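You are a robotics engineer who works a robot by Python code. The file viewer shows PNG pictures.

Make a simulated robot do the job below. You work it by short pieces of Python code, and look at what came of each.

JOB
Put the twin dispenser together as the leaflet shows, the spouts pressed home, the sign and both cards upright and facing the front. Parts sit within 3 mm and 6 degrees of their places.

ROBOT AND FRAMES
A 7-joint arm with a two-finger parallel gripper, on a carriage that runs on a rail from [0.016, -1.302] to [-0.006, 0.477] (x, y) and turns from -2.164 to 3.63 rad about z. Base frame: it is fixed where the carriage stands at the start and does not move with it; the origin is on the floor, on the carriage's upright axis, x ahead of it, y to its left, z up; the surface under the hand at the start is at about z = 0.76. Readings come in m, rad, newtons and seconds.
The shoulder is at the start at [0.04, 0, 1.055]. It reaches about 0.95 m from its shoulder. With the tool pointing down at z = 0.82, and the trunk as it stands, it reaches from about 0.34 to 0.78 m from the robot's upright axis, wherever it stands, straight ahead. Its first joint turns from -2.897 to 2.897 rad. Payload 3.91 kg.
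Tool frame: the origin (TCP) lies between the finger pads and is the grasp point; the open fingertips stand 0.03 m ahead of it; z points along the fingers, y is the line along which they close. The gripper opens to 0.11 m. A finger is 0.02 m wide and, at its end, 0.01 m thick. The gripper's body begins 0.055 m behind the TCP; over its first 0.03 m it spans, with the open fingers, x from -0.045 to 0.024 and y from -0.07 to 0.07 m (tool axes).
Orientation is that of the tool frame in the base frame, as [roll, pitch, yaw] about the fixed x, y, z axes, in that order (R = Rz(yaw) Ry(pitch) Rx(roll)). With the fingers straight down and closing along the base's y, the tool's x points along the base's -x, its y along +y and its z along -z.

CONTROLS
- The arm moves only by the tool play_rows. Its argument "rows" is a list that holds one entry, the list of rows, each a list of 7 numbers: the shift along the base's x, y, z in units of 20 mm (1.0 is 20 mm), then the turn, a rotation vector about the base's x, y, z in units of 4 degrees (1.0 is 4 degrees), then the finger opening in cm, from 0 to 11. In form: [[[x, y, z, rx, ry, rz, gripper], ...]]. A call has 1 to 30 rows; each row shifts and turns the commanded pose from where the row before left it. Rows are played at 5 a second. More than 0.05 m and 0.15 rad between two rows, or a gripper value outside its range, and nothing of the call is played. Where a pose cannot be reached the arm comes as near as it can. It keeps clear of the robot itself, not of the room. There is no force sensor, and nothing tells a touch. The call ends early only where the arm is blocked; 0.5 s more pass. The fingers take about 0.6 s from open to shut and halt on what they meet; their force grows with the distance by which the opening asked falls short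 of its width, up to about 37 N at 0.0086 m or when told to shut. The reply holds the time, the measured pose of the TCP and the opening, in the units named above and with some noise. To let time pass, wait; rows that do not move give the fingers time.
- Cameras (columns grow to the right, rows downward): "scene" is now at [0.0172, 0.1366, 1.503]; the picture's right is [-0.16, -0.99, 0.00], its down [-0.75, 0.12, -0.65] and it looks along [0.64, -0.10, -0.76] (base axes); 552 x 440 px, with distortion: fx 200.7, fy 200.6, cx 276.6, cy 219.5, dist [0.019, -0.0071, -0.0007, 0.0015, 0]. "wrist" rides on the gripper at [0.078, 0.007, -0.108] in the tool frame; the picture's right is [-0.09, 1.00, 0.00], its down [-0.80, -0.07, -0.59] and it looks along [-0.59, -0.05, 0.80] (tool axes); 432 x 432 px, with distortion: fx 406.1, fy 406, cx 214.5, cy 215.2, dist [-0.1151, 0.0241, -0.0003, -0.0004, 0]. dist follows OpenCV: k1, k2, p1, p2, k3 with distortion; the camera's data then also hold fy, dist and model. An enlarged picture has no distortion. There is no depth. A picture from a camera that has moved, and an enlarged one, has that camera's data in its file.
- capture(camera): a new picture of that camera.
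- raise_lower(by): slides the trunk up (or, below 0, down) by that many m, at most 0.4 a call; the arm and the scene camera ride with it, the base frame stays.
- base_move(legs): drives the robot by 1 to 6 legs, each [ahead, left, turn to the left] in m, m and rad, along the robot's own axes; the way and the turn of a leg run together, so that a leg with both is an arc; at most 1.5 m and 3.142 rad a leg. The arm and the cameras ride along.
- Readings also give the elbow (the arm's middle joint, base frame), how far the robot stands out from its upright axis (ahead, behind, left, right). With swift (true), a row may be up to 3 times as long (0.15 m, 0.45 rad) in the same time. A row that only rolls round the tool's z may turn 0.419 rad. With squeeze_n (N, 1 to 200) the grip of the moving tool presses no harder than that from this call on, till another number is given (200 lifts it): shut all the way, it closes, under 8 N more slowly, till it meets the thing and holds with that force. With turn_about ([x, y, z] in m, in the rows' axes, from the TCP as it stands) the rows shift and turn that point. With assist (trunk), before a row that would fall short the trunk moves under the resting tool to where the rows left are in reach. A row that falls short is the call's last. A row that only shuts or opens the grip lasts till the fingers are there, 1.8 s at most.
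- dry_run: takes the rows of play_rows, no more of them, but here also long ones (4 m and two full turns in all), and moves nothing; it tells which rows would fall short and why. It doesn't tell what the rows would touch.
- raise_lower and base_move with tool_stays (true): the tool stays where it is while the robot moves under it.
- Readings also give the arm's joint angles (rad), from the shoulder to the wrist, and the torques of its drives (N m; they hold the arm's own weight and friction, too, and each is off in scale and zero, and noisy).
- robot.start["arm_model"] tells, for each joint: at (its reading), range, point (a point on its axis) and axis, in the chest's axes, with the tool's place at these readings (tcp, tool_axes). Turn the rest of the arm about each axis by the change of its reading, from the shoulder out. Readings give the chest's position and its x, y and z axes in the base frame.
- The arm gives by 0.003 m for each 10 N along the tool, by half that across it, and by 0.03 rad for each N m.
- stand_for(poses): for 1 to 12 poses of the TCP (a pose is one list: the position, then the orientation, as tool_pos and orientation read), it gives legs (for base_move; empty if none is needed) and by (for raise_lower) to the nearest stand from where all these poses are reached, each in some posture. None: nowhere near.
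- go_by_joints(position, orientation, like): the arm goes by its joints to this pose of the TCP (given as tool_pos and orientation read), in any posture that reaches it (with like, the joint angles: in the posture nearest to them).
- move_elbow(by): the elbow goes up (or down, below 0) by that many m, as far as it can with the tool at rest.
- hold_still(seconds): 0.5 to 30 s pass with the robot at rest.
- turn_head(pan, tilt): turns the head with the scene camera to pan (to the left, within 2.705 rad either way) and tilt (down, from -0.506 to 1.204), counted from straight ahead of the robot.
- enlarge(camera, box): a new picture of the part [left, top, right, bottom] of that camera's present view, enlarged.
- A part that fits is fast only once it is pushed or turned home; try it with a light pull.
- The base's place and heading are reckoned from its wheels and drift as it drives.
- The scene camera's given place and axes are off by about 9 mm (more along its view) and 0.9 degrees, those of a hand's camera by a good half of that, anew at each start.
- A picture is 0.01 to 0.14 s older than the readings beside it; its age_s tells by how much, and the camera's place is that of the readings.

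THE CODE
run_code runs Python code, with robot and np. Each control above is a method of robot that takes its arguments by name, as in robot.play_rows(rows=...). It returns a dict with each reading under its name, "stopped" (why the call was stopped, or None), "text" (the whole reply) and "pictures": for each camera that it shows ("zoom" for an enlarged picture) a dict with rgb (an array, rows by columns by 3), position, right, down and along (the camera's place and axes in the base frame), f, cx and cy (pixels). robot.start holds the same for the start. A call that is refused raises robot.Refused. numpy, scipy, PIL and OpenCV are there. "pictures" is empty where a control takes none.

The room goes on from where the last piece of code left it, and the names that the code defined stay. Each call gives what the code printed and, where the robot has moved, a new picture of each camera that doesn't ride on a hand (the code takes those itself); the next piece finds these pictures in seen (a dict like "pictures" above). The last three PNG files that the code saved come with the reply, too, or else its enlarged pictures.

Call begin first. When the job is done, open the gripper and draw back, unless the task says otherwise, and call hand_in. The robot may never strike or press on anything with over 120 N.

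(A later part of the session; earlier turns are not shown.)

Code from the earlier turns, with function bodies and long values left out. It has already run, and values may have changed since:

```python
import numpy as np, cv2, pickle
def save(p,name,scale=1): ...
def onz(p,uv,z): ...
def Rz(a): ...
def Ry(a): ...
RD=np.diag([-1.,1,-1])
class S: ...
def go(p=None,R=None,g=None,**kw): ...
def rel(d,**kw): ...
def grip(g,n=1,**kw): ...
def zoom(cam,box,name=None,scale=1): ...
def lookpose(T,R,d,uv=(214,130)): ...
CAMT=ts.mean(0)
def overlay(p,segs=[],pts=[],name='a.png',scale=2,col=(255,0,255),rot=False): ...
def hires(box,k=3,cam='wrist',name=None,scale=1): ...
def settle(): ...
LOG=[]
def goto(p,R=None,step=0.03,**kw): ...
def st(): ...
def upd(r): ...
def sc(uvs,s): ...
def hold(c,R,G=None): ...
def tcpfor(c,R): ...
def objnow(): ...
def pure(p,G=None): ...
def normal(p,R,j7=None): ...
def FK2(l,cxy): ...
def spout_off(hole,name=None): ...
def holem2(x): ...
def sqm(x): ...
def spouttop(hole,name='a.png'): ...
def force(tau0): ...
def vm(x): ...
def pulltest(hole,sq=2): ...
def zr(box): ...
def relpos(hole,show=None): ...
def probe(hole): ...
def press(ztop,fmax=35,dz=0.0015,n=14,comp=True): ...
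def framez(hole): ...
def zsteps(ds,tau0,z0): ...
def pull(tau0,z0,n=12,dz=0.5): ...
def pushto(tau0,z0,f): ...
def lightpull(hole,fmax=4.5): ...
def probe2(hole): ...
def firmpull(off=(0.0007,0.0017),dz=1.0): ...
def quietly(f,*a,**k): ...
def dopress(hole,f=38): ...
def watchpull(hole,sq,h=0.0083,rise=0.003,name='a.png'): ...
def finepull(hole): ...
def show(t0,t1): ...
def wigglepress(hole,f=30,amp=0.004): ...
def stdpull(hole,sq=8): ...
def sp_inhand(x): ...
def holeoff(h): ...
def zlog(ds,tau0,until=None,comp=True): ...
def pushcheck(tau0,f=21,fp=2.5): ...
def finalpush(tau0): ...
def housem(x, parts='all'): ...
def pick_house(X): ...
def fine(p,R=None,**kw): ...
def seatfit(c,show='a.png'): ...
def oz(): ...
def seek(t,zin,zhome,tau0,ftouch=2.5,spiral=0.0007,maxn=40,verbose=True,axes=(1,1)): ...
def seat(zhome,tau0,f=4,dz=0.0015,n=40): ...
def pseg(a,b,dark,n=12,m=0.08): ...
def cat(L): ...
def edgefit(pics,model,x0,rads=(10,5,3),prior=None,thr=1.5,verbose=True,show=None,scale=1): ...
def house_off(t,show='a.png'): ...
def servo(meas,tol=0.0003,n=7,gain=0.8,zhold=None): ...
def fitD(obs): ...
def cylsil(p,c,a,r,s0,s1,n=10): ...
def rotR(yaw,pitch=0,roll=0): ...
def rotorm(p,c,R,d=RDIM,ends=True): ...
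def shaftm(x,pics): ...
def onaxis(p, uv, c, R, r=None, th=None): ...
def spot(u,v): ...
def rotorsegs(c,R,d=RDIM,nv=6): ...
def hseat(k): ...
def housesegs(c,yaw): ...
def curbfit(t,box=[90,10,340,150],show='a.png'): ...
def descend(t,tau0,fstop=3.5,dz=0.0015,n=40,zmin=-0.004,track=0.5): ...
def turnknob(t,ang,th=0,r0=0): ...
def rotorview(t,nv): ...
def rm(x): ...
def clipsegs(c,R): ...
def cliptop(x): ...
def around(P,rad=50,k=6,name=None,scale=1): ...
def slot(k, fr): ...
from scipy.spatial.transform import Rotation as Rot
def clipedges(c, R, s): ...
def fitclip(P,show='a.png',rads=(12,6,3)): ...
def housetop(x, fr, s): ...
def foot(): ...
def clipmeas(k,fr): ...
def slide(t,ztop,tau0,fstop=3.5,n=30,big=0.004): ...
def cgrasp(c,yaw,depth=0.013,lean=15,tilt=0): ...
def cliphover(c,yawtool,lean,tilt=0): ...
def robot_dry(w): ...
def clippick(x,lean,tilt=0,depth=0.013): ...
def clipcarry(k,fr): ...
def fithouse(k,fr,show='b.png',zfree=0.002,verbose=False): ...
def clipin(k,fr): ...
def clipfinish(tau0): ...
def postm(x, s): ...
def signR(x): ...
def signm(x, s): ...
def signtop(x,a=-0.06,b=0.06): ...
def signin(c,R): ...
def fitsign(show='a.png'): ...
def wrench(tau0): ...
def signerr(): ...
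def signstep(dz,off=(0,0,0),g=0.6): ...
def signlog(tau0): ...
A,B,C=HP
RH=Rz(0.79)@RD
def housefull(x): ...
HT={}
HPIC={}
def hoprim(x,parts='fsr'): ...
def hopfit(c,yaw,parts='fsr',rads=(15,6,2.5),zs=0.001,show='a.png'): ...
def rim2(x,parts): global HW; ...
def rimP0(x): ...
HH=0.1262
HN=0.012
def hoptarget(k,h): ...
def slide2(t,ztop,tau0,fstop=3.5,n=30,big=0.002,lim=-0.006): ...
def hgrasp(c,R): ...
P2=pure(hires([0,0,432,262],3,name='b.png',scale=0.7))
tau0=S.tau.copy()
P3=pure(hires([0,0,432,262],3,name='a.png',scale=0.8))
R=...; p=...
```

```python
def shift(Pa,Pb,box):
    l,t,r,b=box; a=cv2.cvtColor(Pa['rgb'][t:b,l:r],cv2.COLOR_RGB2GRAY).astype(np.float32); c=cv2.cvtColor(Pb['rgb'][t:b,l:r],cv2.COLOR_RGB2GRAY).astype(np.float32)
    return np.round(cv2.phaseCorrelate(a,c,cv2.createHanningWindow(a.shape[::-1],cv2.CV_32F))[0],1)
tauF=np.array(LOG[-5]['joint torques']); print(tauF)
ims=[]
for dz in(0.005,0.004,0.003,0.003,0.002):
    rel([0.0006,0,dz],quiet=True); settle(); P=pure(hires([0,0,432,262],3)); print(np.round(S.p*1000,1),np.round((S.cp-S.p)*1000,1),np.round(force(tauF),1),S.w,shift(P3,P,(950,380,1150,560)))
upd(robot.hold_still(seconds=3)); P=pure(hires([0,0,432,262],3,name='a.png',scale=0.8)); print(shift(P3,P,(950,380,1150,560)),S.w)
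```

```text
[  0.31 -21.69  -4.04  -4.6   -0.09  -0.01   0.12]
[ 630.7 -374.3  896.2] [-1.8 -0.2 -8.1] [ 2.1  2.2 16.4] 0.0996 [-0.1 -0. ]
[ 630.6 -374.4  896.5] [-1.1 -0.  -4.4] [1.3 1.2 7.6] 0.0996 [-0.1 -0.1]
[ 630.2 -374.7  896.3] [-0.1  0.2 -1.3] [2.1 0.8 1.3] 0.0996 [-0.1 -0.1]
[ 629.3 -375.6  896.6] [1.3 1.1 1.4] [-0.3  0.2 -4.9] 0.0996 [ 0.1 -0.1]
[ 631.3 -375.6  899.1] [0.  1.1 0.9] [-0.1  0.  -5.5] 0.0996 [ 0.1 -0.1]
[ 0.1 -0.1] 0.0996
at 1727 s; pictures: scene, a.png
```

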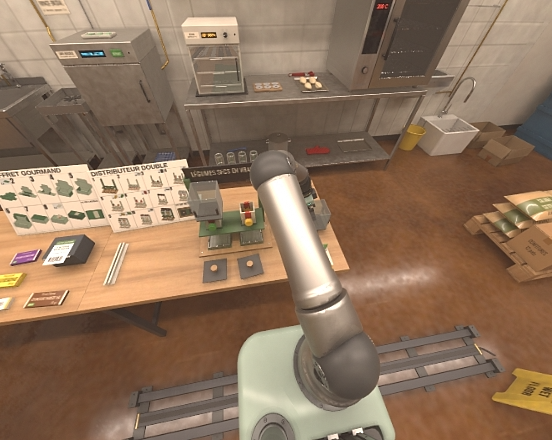

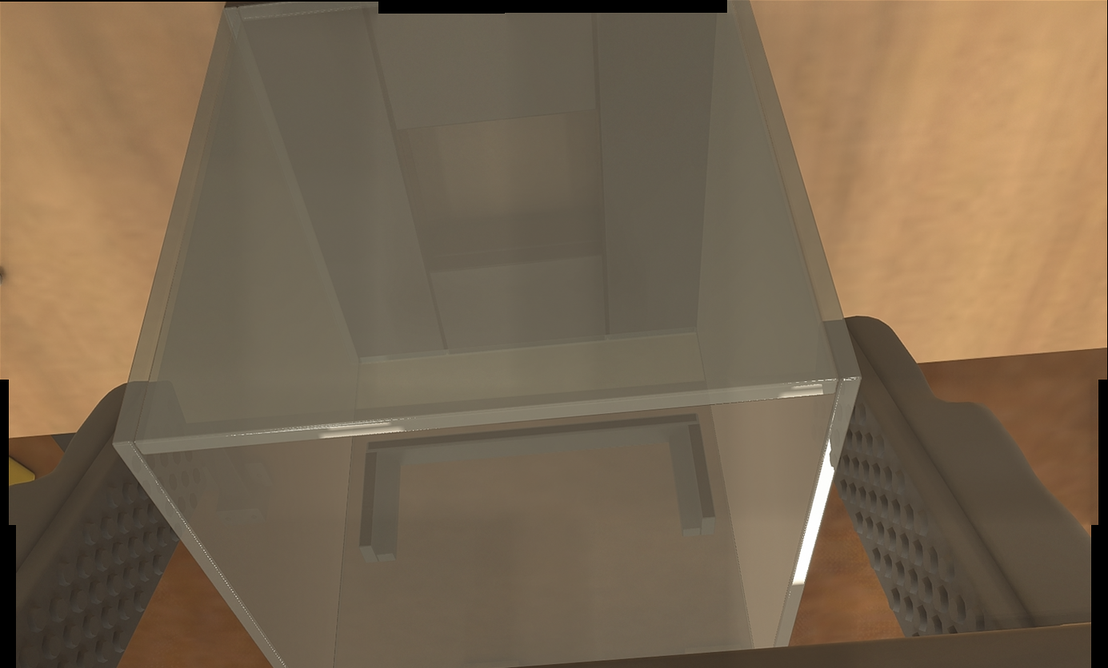

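```python
rel([0,0,-0.002],quiet=True); rel([0,0,-0.0015],quiet=True); print(force(tauF))
grip(0.11,squeeze_n=200); settle(); rel([0,0,0.02],quiet=True); rel([0,0,0.06],quiet=True); rel([0,0,0.04],quiet=True)
go([0.62,-0.40,1.03],RD,quiet=True); Rg=Rz(91)@RD
go([0.629,-0.42,1.03],Rg,quiet=True); normal(np.array([0.629,-0.423,0.99]),Rg); settle()
x,P=hopfit(np.array([0.6295,-0.4127,0.886]),91,rads=(8,4,2),zs=0.0003)
```

```text
[-1.0139  0.9648 -1.5352]
grip 0.1099
byj [ 0.4  0.9 -0.7] [0.02 0.28 0.24]
q [ 0.307  0.789  0.033  1.407 -0.03   0.951 -1.85 ] tau [  0.07 -23.96   0.71  -7.28  -0.14   0.01   0.14] elbow [0.3253, -0.3368, 1.3713] chest [0.0027, -0.2554, 1.133]
fit [ 0.6293 -0.4127  0.8864 91.0305] n 48 med mm 0.026 inl 0.96
at 1740 s; pictures: scene, a.png
```

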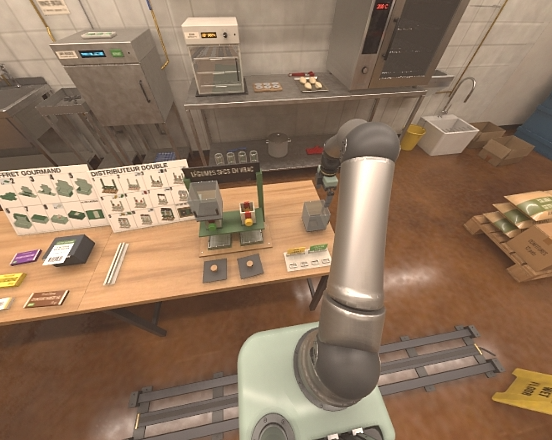

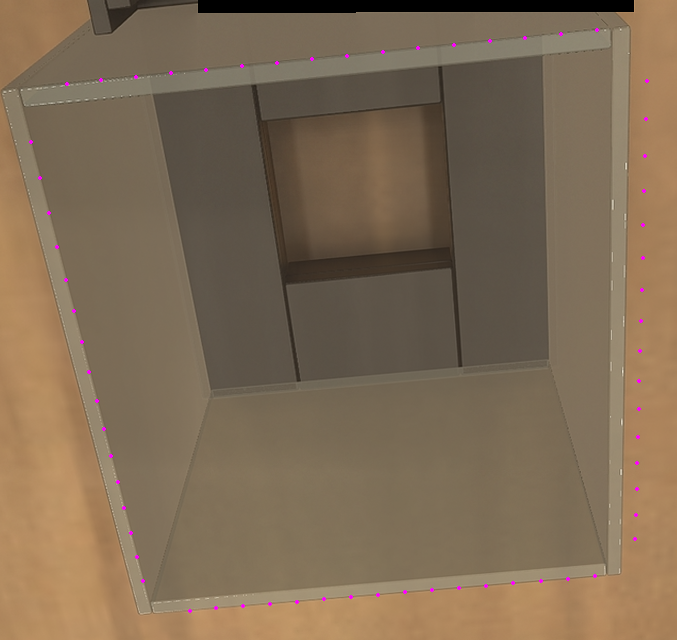

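```python
x,P=hopfit(x[:3]+[0.003,0,0],x[3],rads=(6,3,2),zs=0.0003)
ch=np.r_[x[:2],0.886]; yh=x[3]; Rg=Rz(yh)@RD
go(ch+[0,0,0.045],Rg,quiet=True); settle(); tau0=S.tau.copy()
for z in(0.028,0.018,0.005):
    go(ch+[0,0,z],Rg,quiet=True); F=force(tau0); print(np.round(F,1)); assert F[2]<5
goto(ch-[0,0,0.010],Rg,step=0.01); G0=(S.p.copy(),S.R.copy()); tau0=S.tau.copy()
grip(0.103); grip(0.0,squeeze_n=35); settle(); settle(); print(S.w,force(tau0))
P1=pure(hires([0,0,432,262],3))
rel([0,0,0.004],quiet=True); rel([0,0,0.006],quiet=True); upd(robot.hold_still(seconds=1.5))
P2=pure(hires([0,0,432,262],3,name='b.png')); print(shift(P1,P2,(1000,20,1220,240)),force(tau0))
```

```text
fit [ 0.6322 -0.4125  0.8856 91.0628] n 64 med mm 0.043 inl 0.95
[-0.3  0.4  0.2]
[-0.1  0.2  0.3]
[ 0.2 -0.1  0.1]
fine err [0.75 0.35 0.56] [-0.02  0.2   0.08] cmd off [0.7 0.3 0.3] w 0.1099
grip 0.1029
grip 0.0996
0.0996 [-0.5695 -0.3264  0.2785]
[0.4 0.5] [-0.6002 -0.3196 -1.7388]
at 1751 s; pictures: scene, a.png, b.png
```

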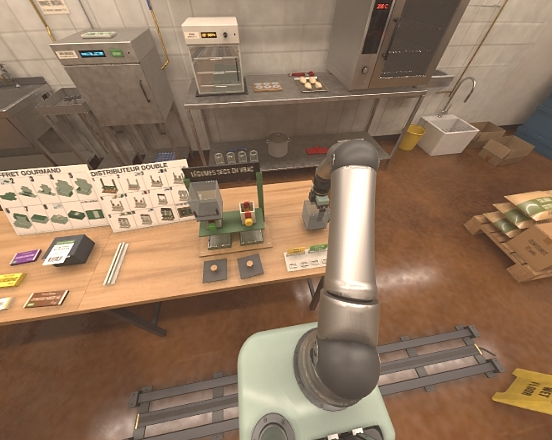

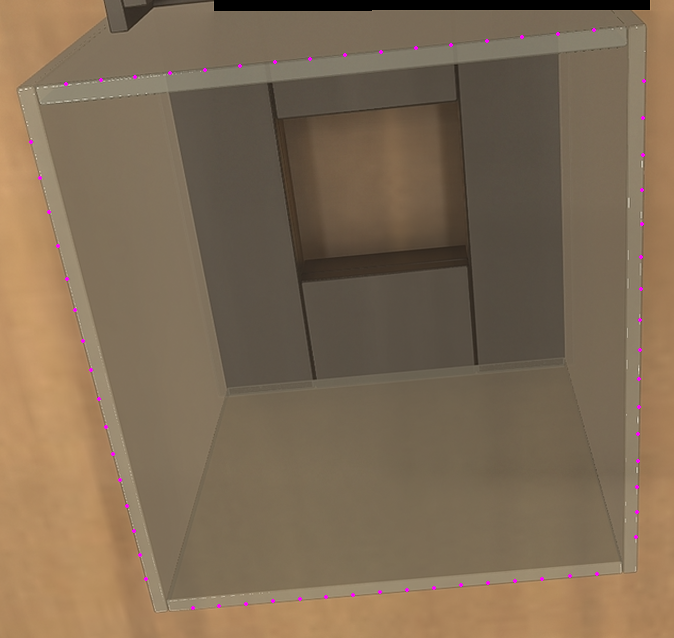

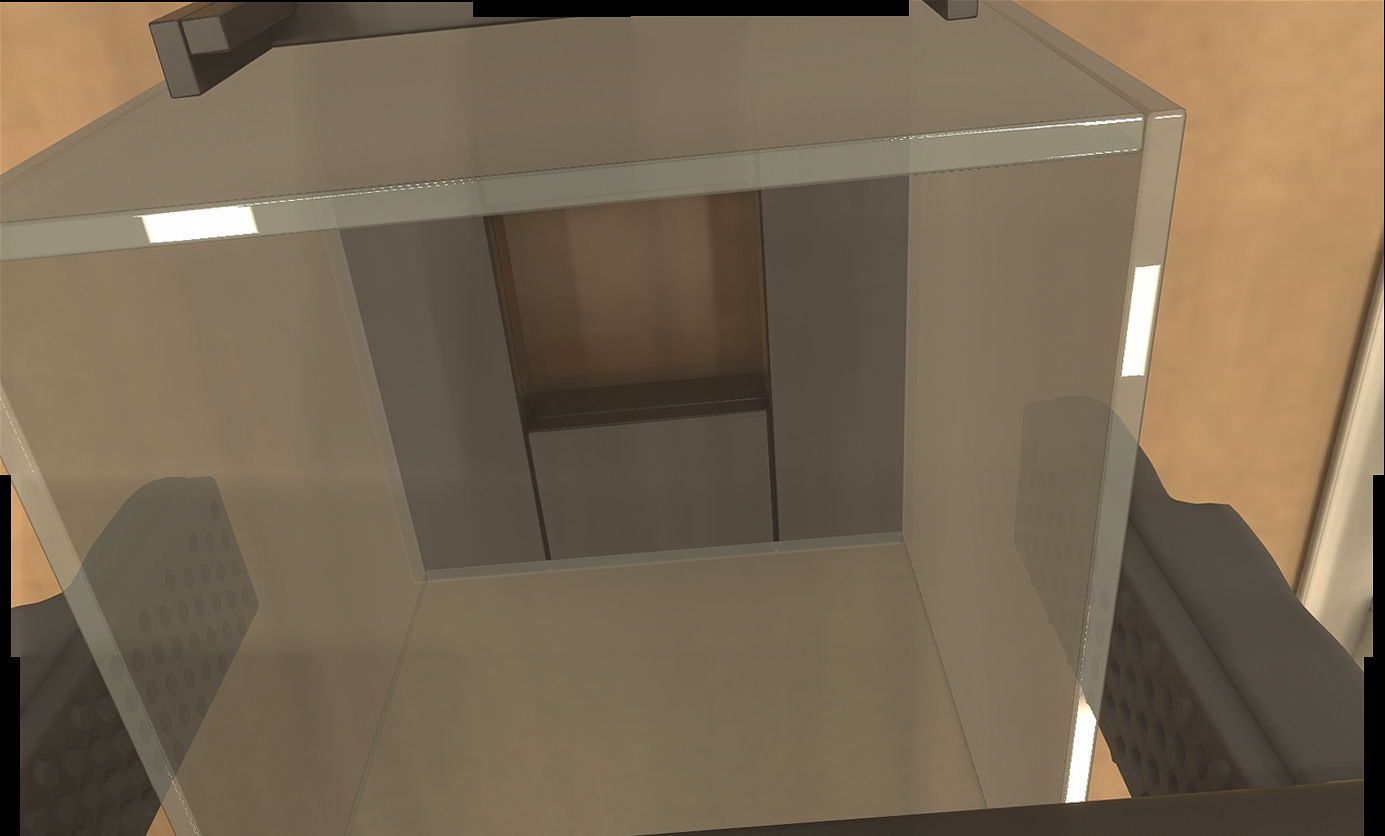

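```python
zt=0.886-G0[0][2]; Rh=S.R@RD.T; print(zt)
Pq=pure(P2,(np.zeros(3),RD))
for nm,dz,uv in(('rim',0,[(1185,110),(1141,151),(0,260)]),('hole',-0.110,[(528,433),(766,410)]),('neck',-0.1263,[(533,395),(762,374)]),('plate',-0.110,[(425,580),(903,541)])):
    print(nm,np.round(onz(Pq,np.array(uv,float),zt+dz)*1000,1).tolist())
ref=P2; tau0=S.tau.copy()
def held():
    P=pure(hires([280,0,400,100],3)); return P
ref=held()
def chk(tag):
    P=held(); s=shift(ref,P,(120,20,370,280)); print(tag,np.round(S.p,3),s,S.w); assert np.abs(s).max()<3
rel([0,0,0.01],quiet=True); go([0.62,-0.39,S.cp[2]],Rz(45)@RD,quiet=True,step=0.015,rstep=4); chk('45')
go([0.61,-0.37,S.cp[2]],RH,quiet=True,step=0.015,rstep=4); chk('0'); save(ref,'a.png'); save(held(),'b.png')
```

```text
0.009442392557495682
rim [[-51.1, 49.9, 9.4], [-48.5, 46.9, 9.4], [-48.9, -43.3, 9.4]]
hole [[19.3, -22.2, -100.6], [19.1, 21.9, -100.6]]
neck [[18.8, -22.6, -116.9], [18.9, 22.3, -116.9]]
plate [[48.7, -48.0, -100.6], [49.3, 47.4, -100.6]]
45 [ 0.62  -0.389  0.896] [-0.1 -0. ] 0.0996
0 [ 0.61  -0.369  0.897] [ 0.1 -0.3] 0.0996
at 1757 s; pictures: scene, a.png, b.png
```

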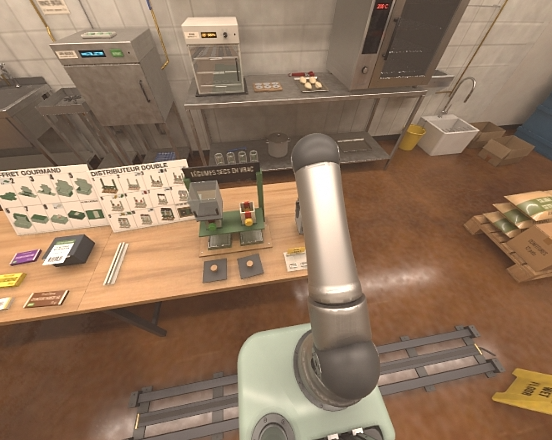

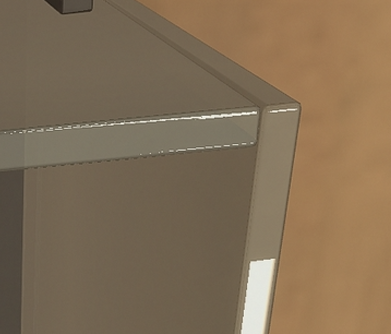

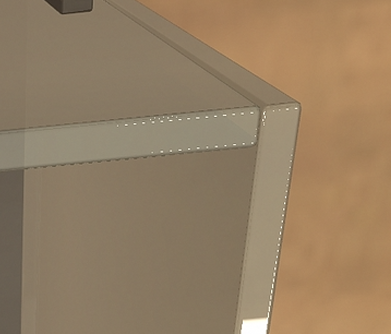

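```python
Rh=S.R@RD.T; hold(S.p+Rh@[-0.00185,-0.00015,0.0094],Rh)
go([0.60,-0.36,0.95],quiet=True,step=0.015); chk('a'); go([0.59,-0.35,1.11],quiet=True,step=0.015); chk('b')
go([0.59,-0.22,1.11],quiet=True,step=0.015); chk('c'); go([0.595,-0.089,1.11],quiet=True,step=0.015); chk('d')
p,R=hoptarget('R',0.025); go(p,R,quiet=True,step=0.015); p,R=hoptarget('R',0.012); goto(p,R); st()
P3=pure(hires([130,40,290,160],6))
t=HT['R']; cc=np.r_[t[:2],0.9615]+Rz(t[3])@[0.028,0,0]
overlay(P3,clipsegs(cc,Rz(t[3])),name='a.png',scale=1.2)
```

```text
in hand [ 1.8 -0.1 -9.4]
a [ 0.6   -0.358  0.949] [ 0.3 -0.3] 0.0996
b [ 0.591 -0.349  1.112] [ 0.5 -0.1] 0.0996
c [ 0.59  -0.219  1.111] [ 0.9 -0.2] 0.0996
d [ 0.596 -0.087  1.109] [ 0.6 -0.4] 0.0996
fine err [ 0.62 -0.07  0.84] [-0.15 -0.1  -0.18] cmd off [-1.  -1.3  0.7] w 0.0996
q [-0.52   0.656 -0.384  1.393  0.251  1.14   0.098] tau [  0.03 -22.62  -1.8   -8.41  -0.03   0.01   0.13] elbow [0.2772, -0.1354, 1.4107] chest [0.0029, -0.256, 1.1326]
at 1769 s; pictures: scene, a.png
```

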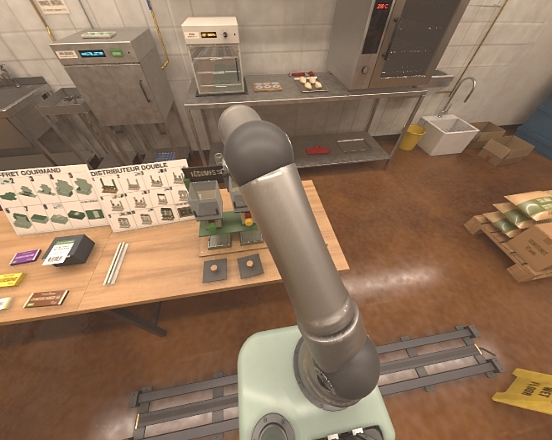

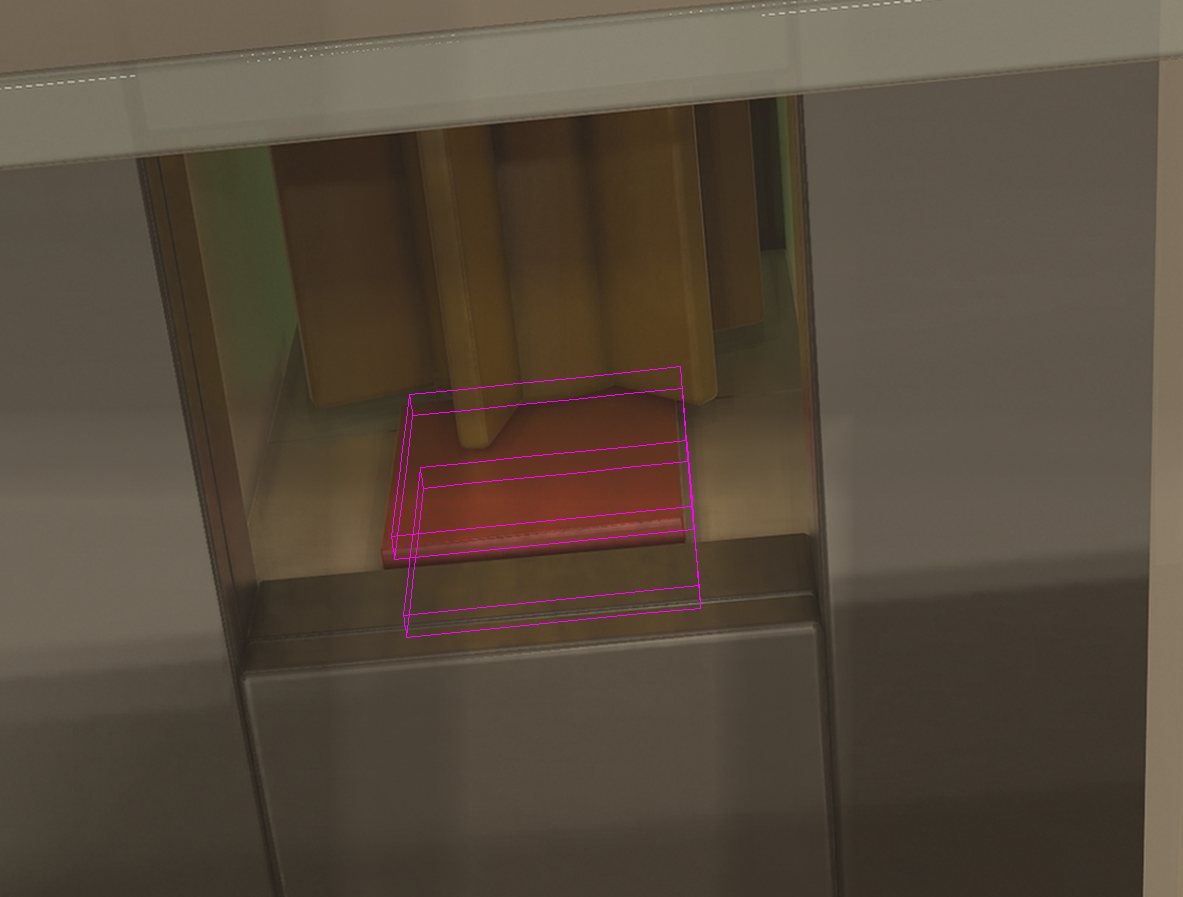

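```python
t=np.r_[HT['R'][:2]+[0.0006,-0.0005],0.9615]
e=t[:2]-objnow()[0][:2]; rel(np.r_[e,-0.005],quiet=True); rel([0,0,-0.004],quiet=True); tau0=S.tau.copy()
ok=seek(t,0.9615+HH-0.004,0.9615+HH,tau0,ftouch=2.5,spiral=0.0007,maxn=35); print(ok)
if ok: h=slide2(t,0.9615+HH-HN,tau0,fstop=4.0)
chk('in')
```

```text
[(-0.4, 0.2, 3.4, 0.0), (-0.3, 1.1, 3.3, 0.7), (-0.7, -0.4, 2.2, 0.0), (-0.4, -0.4, 1.2, 1.1), (-0.2, -0.2, 1.8, 2.1), (0.5, -1.7, 1.2, 4.4), (0.2, -1.1, 1.2, 4.2), (0.4, 0.6, 1.1, 3.7), (0.2, 0.7, 0.6, 4.0), (0.2, 0.8, 1.5, 2.3), (0.2, -0.2, 1.1, 2.1), (0.2, -0.3, 1.1, 5.3), (-0.9, -0.5, 0.7, 4.3), (-0.6, -0.1, 0.7, 2.9), (-0.2, -0.0, 0.7, 5.3), (-0.1, 1.1, 1.8, 3.2), (0.1, 0.3, 0.9, 2.8), (-0.2, 1.1, 0.8, 2.2), (-0.4, 0.2, 1.2, 2.3), (-0.1, -0.6, 1.0, 4.1), (0.6, -1.1, 0.7, 5.3), (1.0, -1.0, 1.7, 4.5), (-1.0, -0.1, 0.4, 4.6), (0.0, 0.1, 1.1, 6.0), (0.4, -0.4, 0.7, 5.4), (0.9, -1.0, 0.8, 3.5), (0.9, 0.9, 1.3, 2.9), (-0.2, 0.8, 1.1, 1.8), (-0.1, 1.0, 1.6, 2.4), (0.0, 0.1, 1.1, 5.2), (-1.0, 1.0, 0.4, 2.6), (-0.5, 0.2, 1.0, 2.8), (-0.2, -0.1, 1.8, 1.9), (-1.0, -1.1, 0.9, 4.1), (-1.5, 0.1, 1.0, 5.3)]
False
in [ 0.613 -0.089  1.08 ] [ 0.7 -1.1] 0.0996
at 1784 s; pictures: scene, 4275_zoom.png
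```

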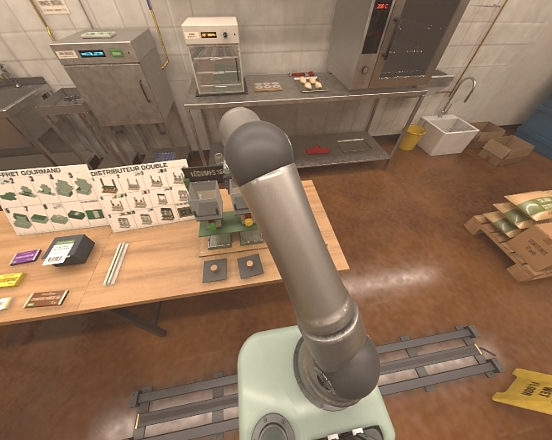

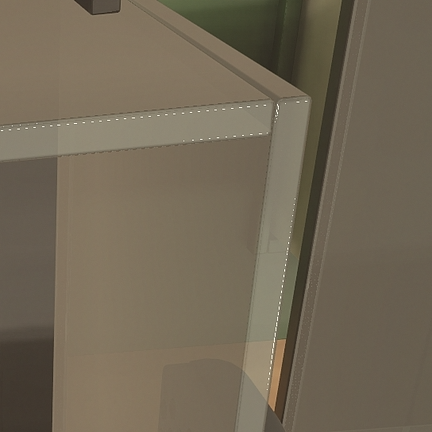

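```python
rel([0,0,0.004],quiet=True)
for k in 'LR':
    P=HPIC[k]; xh=edgefit([P],lambda x:[housefull(x)],HT[k],rads=(8,4,2),prior=[0.003,0.003,0.0002,1],verbose=False)
    Rk=Rz(xh[3])
    for fr in(-1,1):
        c0=xh[:3]+Rk@[fr*0.028,0,0]
        xc=edgefit([P],lambda x:[cliptop(x)],np.r_[c0,xh[3]],rads=(7,4,2),prior=[0.001,0.001,0.0001,1.5],verbose=False,show='c.png',scale=2)
        print(k,fr,np.round((xc[:3]-xh[:3])@Rk*1000,2),round(xc[3]-xh[3],2))
    print(xh)
p,R=hoptarget('R',0.013); go(p+[0.0006,-0.0005,0],R,quiet=True); settle()
P5=pure(hires([130,40,290,160],6,name='a.png',scale=1.2)); print(objnow()[0]-np.r_[HT['R'][:2],0.9615+HH],np.degrees(Rot.from_matrix(objnow()[1]).as_rotvec()))
```

```text
L -1 [-28.38   0.13   0.01] 0.19
L 1 [27.92 -0.15  0.03] 0.01
[0.6094 0.0594 0.9617 0.2531]
R -1 [-27.6   -0.43   0.  ] 0.29
R 1 [28.2   0.27  0.03] 0.23
[ 0.6117 -0.0893  0.9617  1.2967]
[ 0.0003 -0.0006  0.0131] [-0.018   0.0467  1.03  ]
at 1786 s; pictures: scene, c.png, a.png
```

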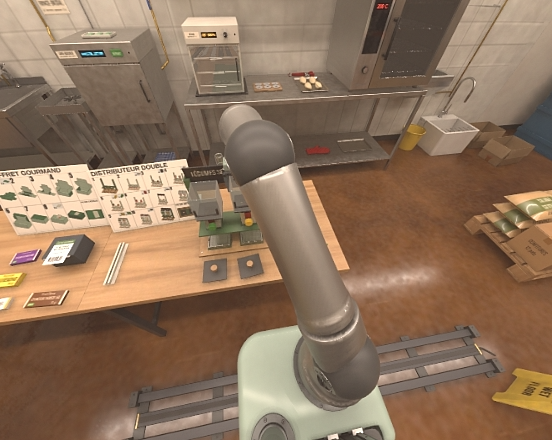

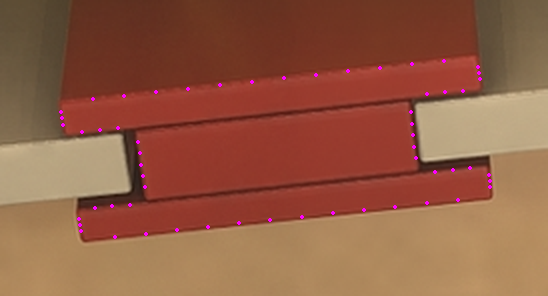

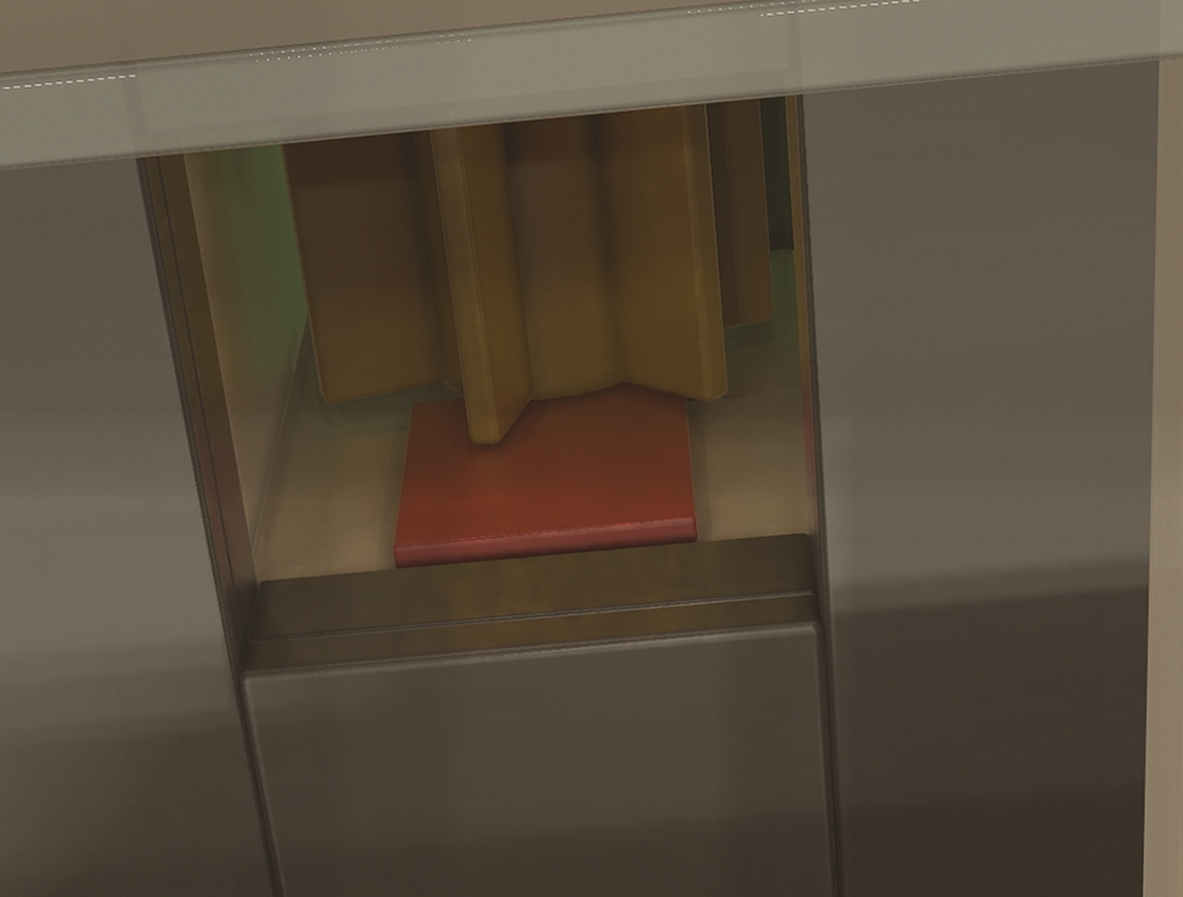

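```python
c,R=objnow(); nb=c-R[:,2]*HH; print('neck bottom',nb)
Qc=onz(P5,sc([(395,548),(694,517)],1.2),0.9617); Qn=onz(P5,sc([(260,581),(806,534)],1.2),nb[2])
Rk=Rz(1.3)
print('clip edge',np.round((Qc-nb)@Rk*1000,2),'neck edge',np.round((Qn-nb)@Rk*1000,2))
gapc=Qc.mean(0)+Rk@[-0.0233,-0.00027,0]; print('gap centre',gapc,'HT',HT['R'])
Qh=onz(B,np.array([(316,213),(495,184),(358,345),(513,322)],float),0.776); print(np.linalg.norm(Qh[0]-Qh[2]),np.linalg.norm(Qh[1]-Qh[3]),np.linalg.norm(Qh[0]-Qh[1]))
```

```text
neck bottom [ 0.6121 -0.09    0.9746]
clip edge [[ 23.62 -12.21 -12.9 ]
 [ 23.48  13.43 -12.9 ]] neck edge [[ 20.08 -22.14   0.  ]
 [ 20.64  22.3    0.  ]]
gap centre [ 0.6123 -0.0897  0.9617] HT [ 0.6119 -0.0894  0.9616  1.2796]
0.04488080324713625 0.04502609525934989 0.045118363391323295
at 1786 s; pictures: none, as the robot has not moved
```

```python
g0=np.array([0.6122,-0.0896,0.9622]); Rk=Rz(1.3)
def neckpose(off,pitch):
    R=Rk@Ry(pitch); return tcpfor(g0+Rk@np.array(off)+R[:,2]*HH,R)
def necklog(tag,tau0):
    c,R=objnow(); nb=c-R[:,2]*HH; F=force(tau0); print(tag,np.round((nb-g0)@Rk*1000,1),np.round(np.degrees(Rot.from_matrix(Rk.T@R).as_rotvec()),1),np.round(F,1)); return F
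p,R=neckpose([0.0018,0,0.006],-5); goto(p,R,step=0.01); corrn=S.cp-p; tau0=S.tau.copy()
for off in([0.0018,0,0.003],[0.0018,0,0.0012],[0.0018,0,0.0]):
    p,R=neckpose(off,-5); go(p+corrn,R,quiet=True); F=necklog('dip',tau0)
    if F[2]>3: break
```

```text
fine err [-1.38  1.21 -0.83] [0.13 0.12 0.14] cmd off [-0.2  0.8 -0.1] w 0.0996
dip [0.5 1.5 2.4] [ 0.2 -4.9  0.1] [-0.3 -0.3  0.8]
dip [0.5 1.5 2.3] [ 0.5 -4.9  0. ] [0.3 0.2 4.9]
at 1789 s; pictures: scene
```

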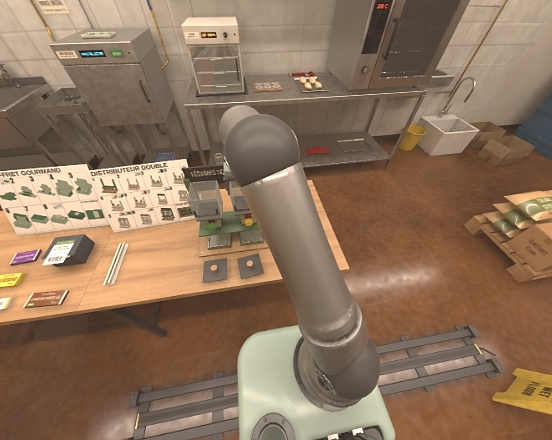

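```python
def neckoff():
    c,R=objnow(); return (c-R[:,2]*HH-g0)@Rk,Rot.from_matrix(Rk.T@R).as_rotvec()
def neckmove(off,pitch,tau0,n=6,tol=0.0004,g=0.6,fmax=3.0,tag=''):
    for i in range(n):
        o,a=neckoff(); e=np.array(off)-o; ea=np.array([0,np.radians(pitch),0])-a
        if np.abs(e).max()<tol and np.abs(ea).max()<0.005: return True
        ea=ea*(np.abs(ea)>0.004); dR=Rot.from_rotvec(Rk@ea*0.8).as_matrix()
        nb=g0+Rk@o; dp=(dR-np.eye(3))@(S.p-nb)+Rk@(e*g*(np.abs(e)>0.00025))
        go(S.cp+dp,dR@S.cR,quiet=True); F=necklog(tag,tau0)
        if F[2]>fmax: return False
    return True
rel([0,0,0.003],quiet=True)
neckmove([0.0018,0,0.0038],-5,tau0,n=8,tag='hover')
for z in(0.0028,0.0018,0.0008,0.0002):
    if not neckmove([0.0018,0,z],-5,tau0,n=2,g=0.8,tag='dip'): break
```

```text
hover [1.  1.5 3.5] [ 0.1 -4.9  0.1] [-0.2 -0.2  0.4]
hover [1.3 0.4 4. ] [ 0.1 -5.   0.1] [ 0.4  0.1 -0.5]
hover [2.4 0.5 4.7] [ 0.2 -5.   0.1] [ 1.  -0.3 -1. ]
hover [ 1.4 -0.8  3.4] [ 0.1 -5.   0.1] [ 0.2 -0.1 -0.3]
hover [ 0.8 -0.9  3.4] [ 0.1 -4.9  0.1] [ 0.1 -0.2 -0. ]
hover [2.4 0.1 4.7] [ 0.1 -5.   0.1] [ 0.1 -0.1 -0. ]
hover [3.  0.1 4.8] [ 0.1 -5.1  0.1] [ 0.4 -0.  -0.4]
hover [1.6 0.4 3.1] [ 0.1 -5.   0.1] [-0.2 -0.3  0.5]
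dip [ 2.1 -0.3  2. ] [ 0.1 -5.  -0. ] [ 0.  -0.1  0.5]
dip [1.8 0.7 1.9] [ 0.2 -5.   0. ] [-0.1 -0.2  0.6]
dip [ 2.  -0.9 -0.2] [ 0.1 -5.   0.1] [-0.  -0.1  0.2]
dip [ 1.7  0.2 -0.6] [ 0.1 -4.9  0. ] [ 0.2 -0.4  0.1]
dip [0.6 0.7 0.8] [ 0.1 -4.9  0.1] [ 0.1 -0.5 -0.7]
at 1796 s; pictures: scene
```

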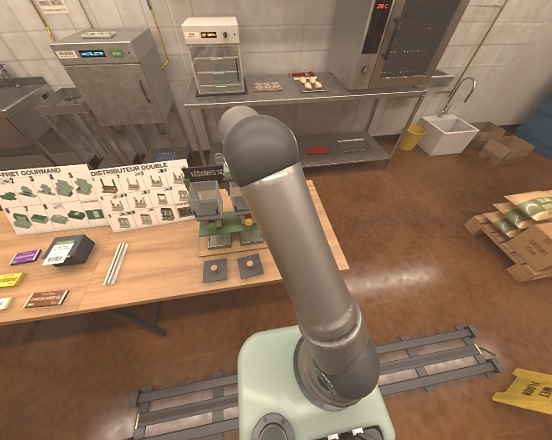

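```python
for off,pit in(([0.0003,0,-0.0002],-5),([-0.0007,0,-0.0005],-5),([-0.0007,0,-0.0015],-4),([-0.0006,0,-0.0025],-3),([-0.0004,0,-0.0035],-2),([-0.0002,0,-0.0045],-1),([0,0,-0.006],0)):
    if not neckmove(off,pit,tau0,n=2,g=0.7,tag=str(pit),fmax=3.5): break
```

```text
-5 [1.2 0.7 0.8] [ 0.1 -5.   0.2] [-0.1 -0.5  0.4]
-5 [ 1.3 -1.3 -0.3] [ 0.1 -5.  -0. ] [ 0.2 -0.  -0.1]
-5 [-0.6  0.2 -0. ] [ 0. -5.  0.] [ 0.5 -0.7 -0.2]
-5 [-0.9  0.  -1.1] [-0.  -4.9  0. ] [-0.2 -0.9  0.2]
-4 [-0.5  0.3 -0.8] [ 0.1 -4.4  0.1] [-0.  -0.6  0.1]
-4 [-0.9 -0.7 -0.8] [ 0.1 -3.9  0.1] [ 0.3 -0.2  0.1]
-3 [-1.   0.  -3.7] [ 0.1 -3.2 -0. ] [ 0.4  0.2 -0.7]
-3 [-0.5  0.4 -1.9] [ 0.2 -3.3  0. ] [ 0.7  0.1 -1.1]
-2 [-0.3 -0.1 -2.7] [-0.1 -2.1  0.1] [ 0.7  0.3 -1.8]
-2 [-0.4 -0.4 -3.1] [-0.1 -2.1  0. ] [ 0.8 -0.  -1.3]
-1 [ 0.1  0.1 -3.5] [ 0.1 -1.2  0. ] [ 0.9  0.1 -1.7]
-1 [-0.5  0.5 -4.3] [ 0.1 -1.3 -0. ] [ 1.2 -0.1 -2.2]
0 [-0.4 -0.4 -6.9] [ 0.2 -0.1 -0. ] [ 1.1  0.1 -2.6]
0 [-0.6  0.6 -6.8] [ 0.2 -0.1  0.1] [ 1.4  0.1 -3.1]
at 1803 s; pictures: scene
```

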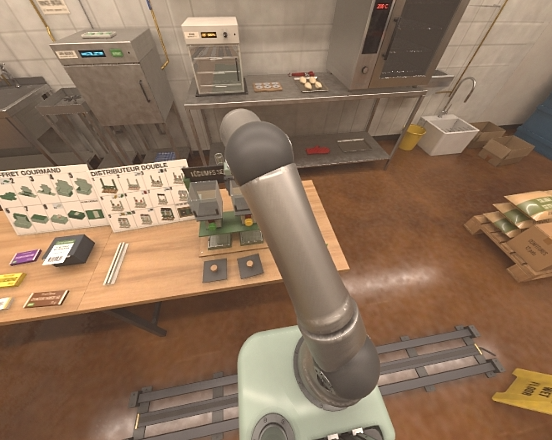

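```python
tau0=S.tau.copy()
h=slide2(g0+[-0.0003,0,0],0.9615+HH-HN,tau0,fstop=3.5); chk('seated')
assert h<0.0018
rel([0,0,0.0015],quiet=True); grip(0.11,squeeze_n=200); settle()
rel([0,0,0.02],quiet=True); rel([0,0,0.045],quiet=True); go([0.52,-0.09,1.17],quiet=True)
go([0.45,-0.25,1.12],RD,quiet=True); normal(np.array([0.42,-0.36,1.05]),RD)
z=zoom('scene',[180,160,280,250],'a.png',2)
```

```text
[(5.9, [-0.6, 0.2], [0, 0, 0]), (5.3, [-0.2, -1.0], [0, 0, 2]), (3.7, [-0.1, -0.9], [0, 0, 1]), (2.3, [0.0, 0.9], [-1, -1, 2]), (1.4, [0.2, -0.0], [-1, 0, 5])]
seated [ 0.614 -0.089  1.068] [ 0.4 -1.3] 0.0996
grip 0.1101
byj [-0.1  0.7  0.3] [0.03 0.09 0.08]
q [ 0.241  0.222 -0.042  2.18   0.014  0.742 -0.284] tau [ -0.15 -13.35   0.33  -6.31  -0.06   0.06   0.14] elbow [0.1581, -0.286, 1.4946] chest [0.0029, -0.256, 1.1331]
at 1813 s; pictures: scene, a.png
```

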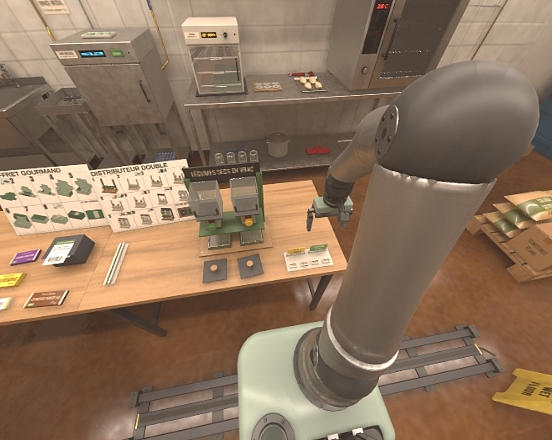

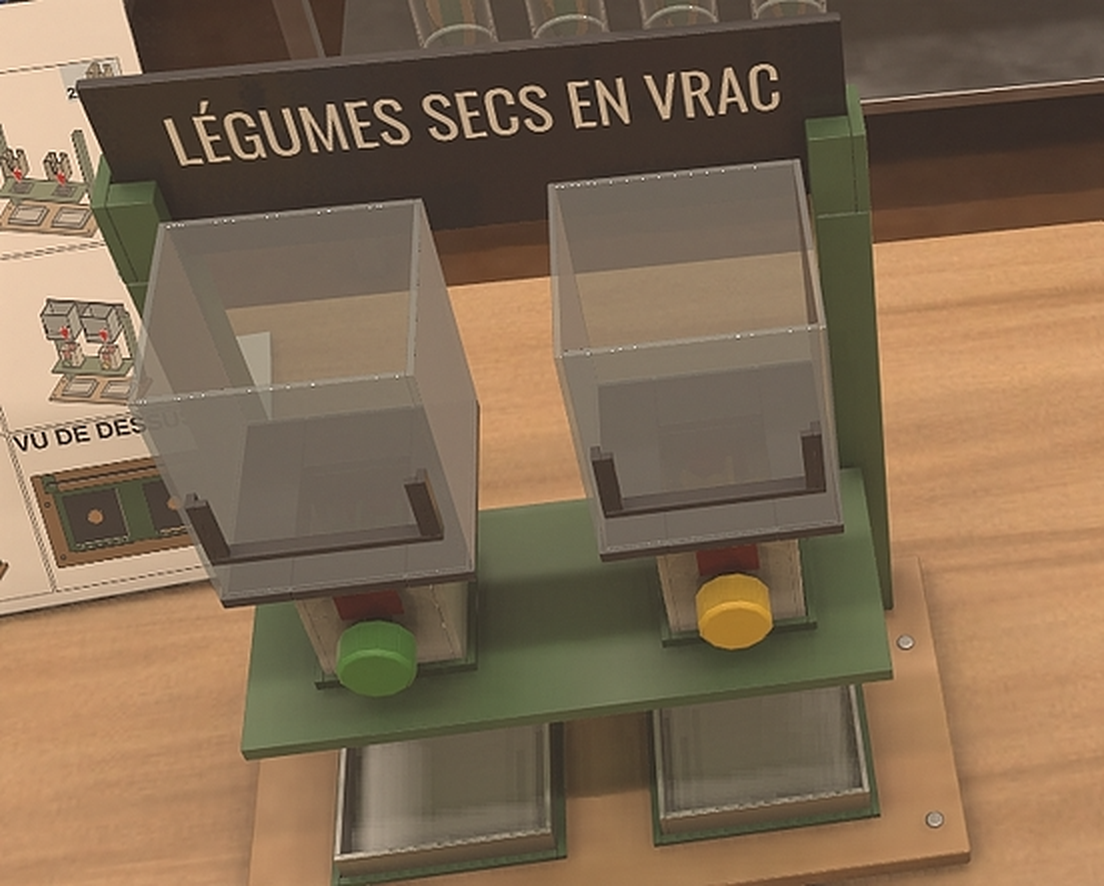

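```python
R=Rz(90)@Ry(-55)@RD
T=np.array([0.59,-0.12,0.9615]); p0=lookpose(T,R,0.33,(214,205)); print(p0,p0+R@CAMT)
go([0.55,-0.36,1.08],Rz(90)@RD,quiet=True); print(robot_dry([(p0,R)]))
go(p0,R,quiet=True); settle(); st()
V1=pure(hires([100,100,330,260],5,name='a.png'))
```

```text
[ 0.5806 -0.3161  0.9637] [ 0.5728 -0.4496  0.9619]
every row is in reach
every row is in reach
q [ 0.822  1.026  0.63   1.527  0.394  1.11  -2.169] tau [  0.11 -23.25   6.38  -4.72   0.67   0.54   0.09] elbow [0.2911, -0.4873, 1.303] chest [0.0028, -0.2561, 1.1327]
at 1820 s; pictures: scene, a.png
```

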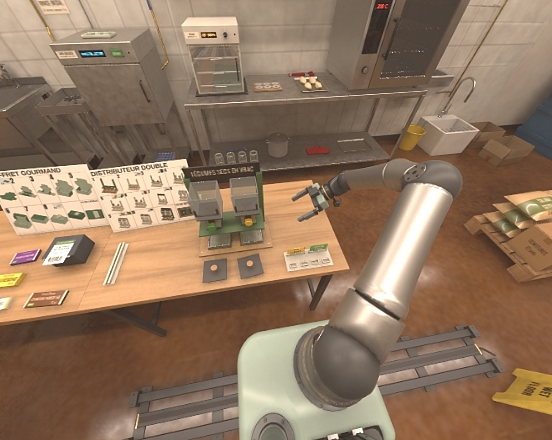

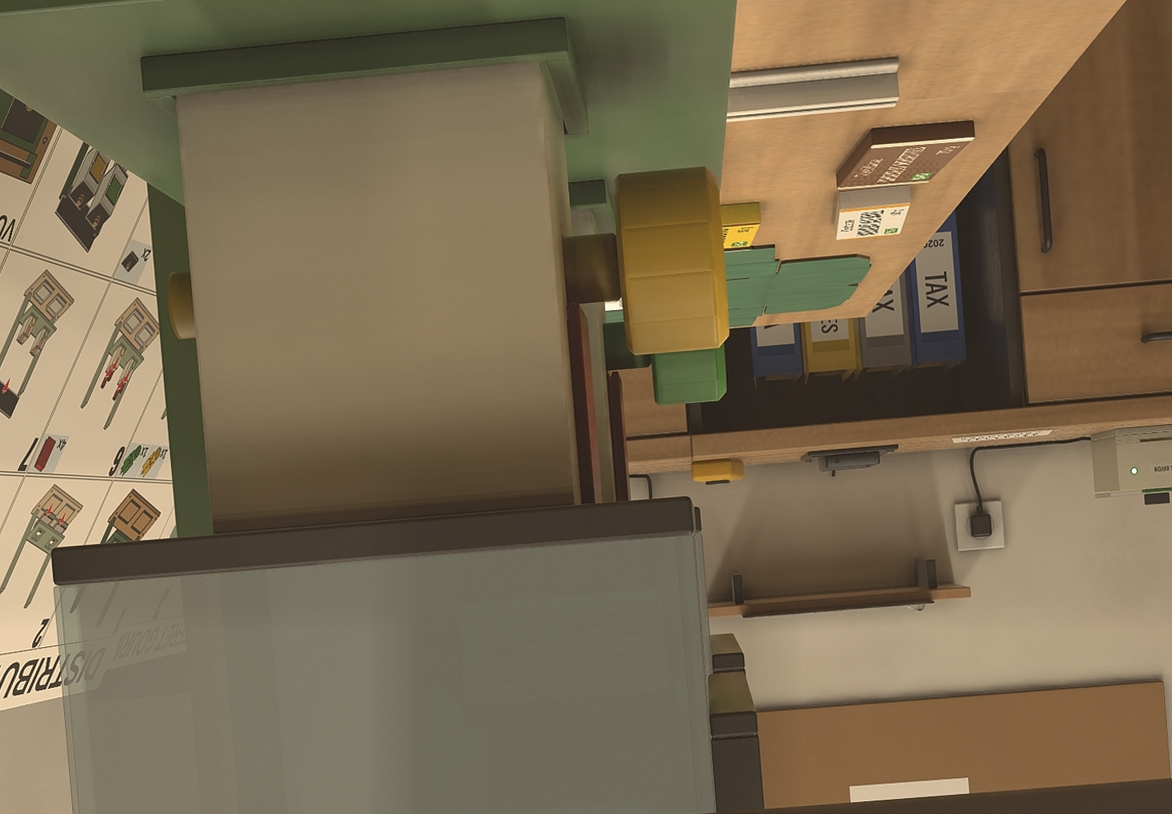

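```python
go([0.55,-0.36,1.08],Rz(90)@RD,quiet=True); go([0.47,-0.36,1.02],RD,quiet=True); normal(np.array([0.47,-0.335,0.98]),RD)
CV=[]
for lean,dist in((12,0.29),(-22,0.30)):
    R=Ry(lean)@RD; p0=lookpose([0.4725,-0.335,0.80],R,dist,(214,85)); print(p0,robot_dry([(p0,R)]))
    go(p0,R,quiet=True); settle(); CV.append(pure(hires([50,20,380,160],4.2))); st()
save(CV[0],'a.png'); save(CV[1],'b.png')
```

```text
byj [-0.2  0.   0.9] [0.12 0.07 0.01]
q [ 0.171  0.445 -0.028  2.089  0.024  0.609 -0.208] tau [  0.64 -17.05   0.83  -5.67   0.09   0.07   0.05] elbow [0.2386, -0.2879, 1.4572] chest [0.0029, -0.2561, 1.1327]
every row is in reach
[ 0.4929 -0.3342  0.9658] every row is in reach
q [ 0.152  0.599 -0.017  1.874 -0.033  0.874 -0.134] tau [  0.08 -19.65   0.49  -5.29  -0.03   0.26   0.07] elbow [0.2834, -0.2915, 1.4235] chest [0.002, -0.2565, 1.1328]
every row is in reach
[ 0.3902 -0.3339  0.9564] every row is in reach
q [ 0.632  0.33   0.367  2.562  0.096 -0.098 -0.394] tau [  0.1  -11.35   1.37  -3.84  -0.05  -0.29   0.1 ] elbow [0.1781, -0.3389, 1.4781] chest [0.002, -0.2564, 1.1328]
at 1830 s; pictures: scene, a.png, b.png
```

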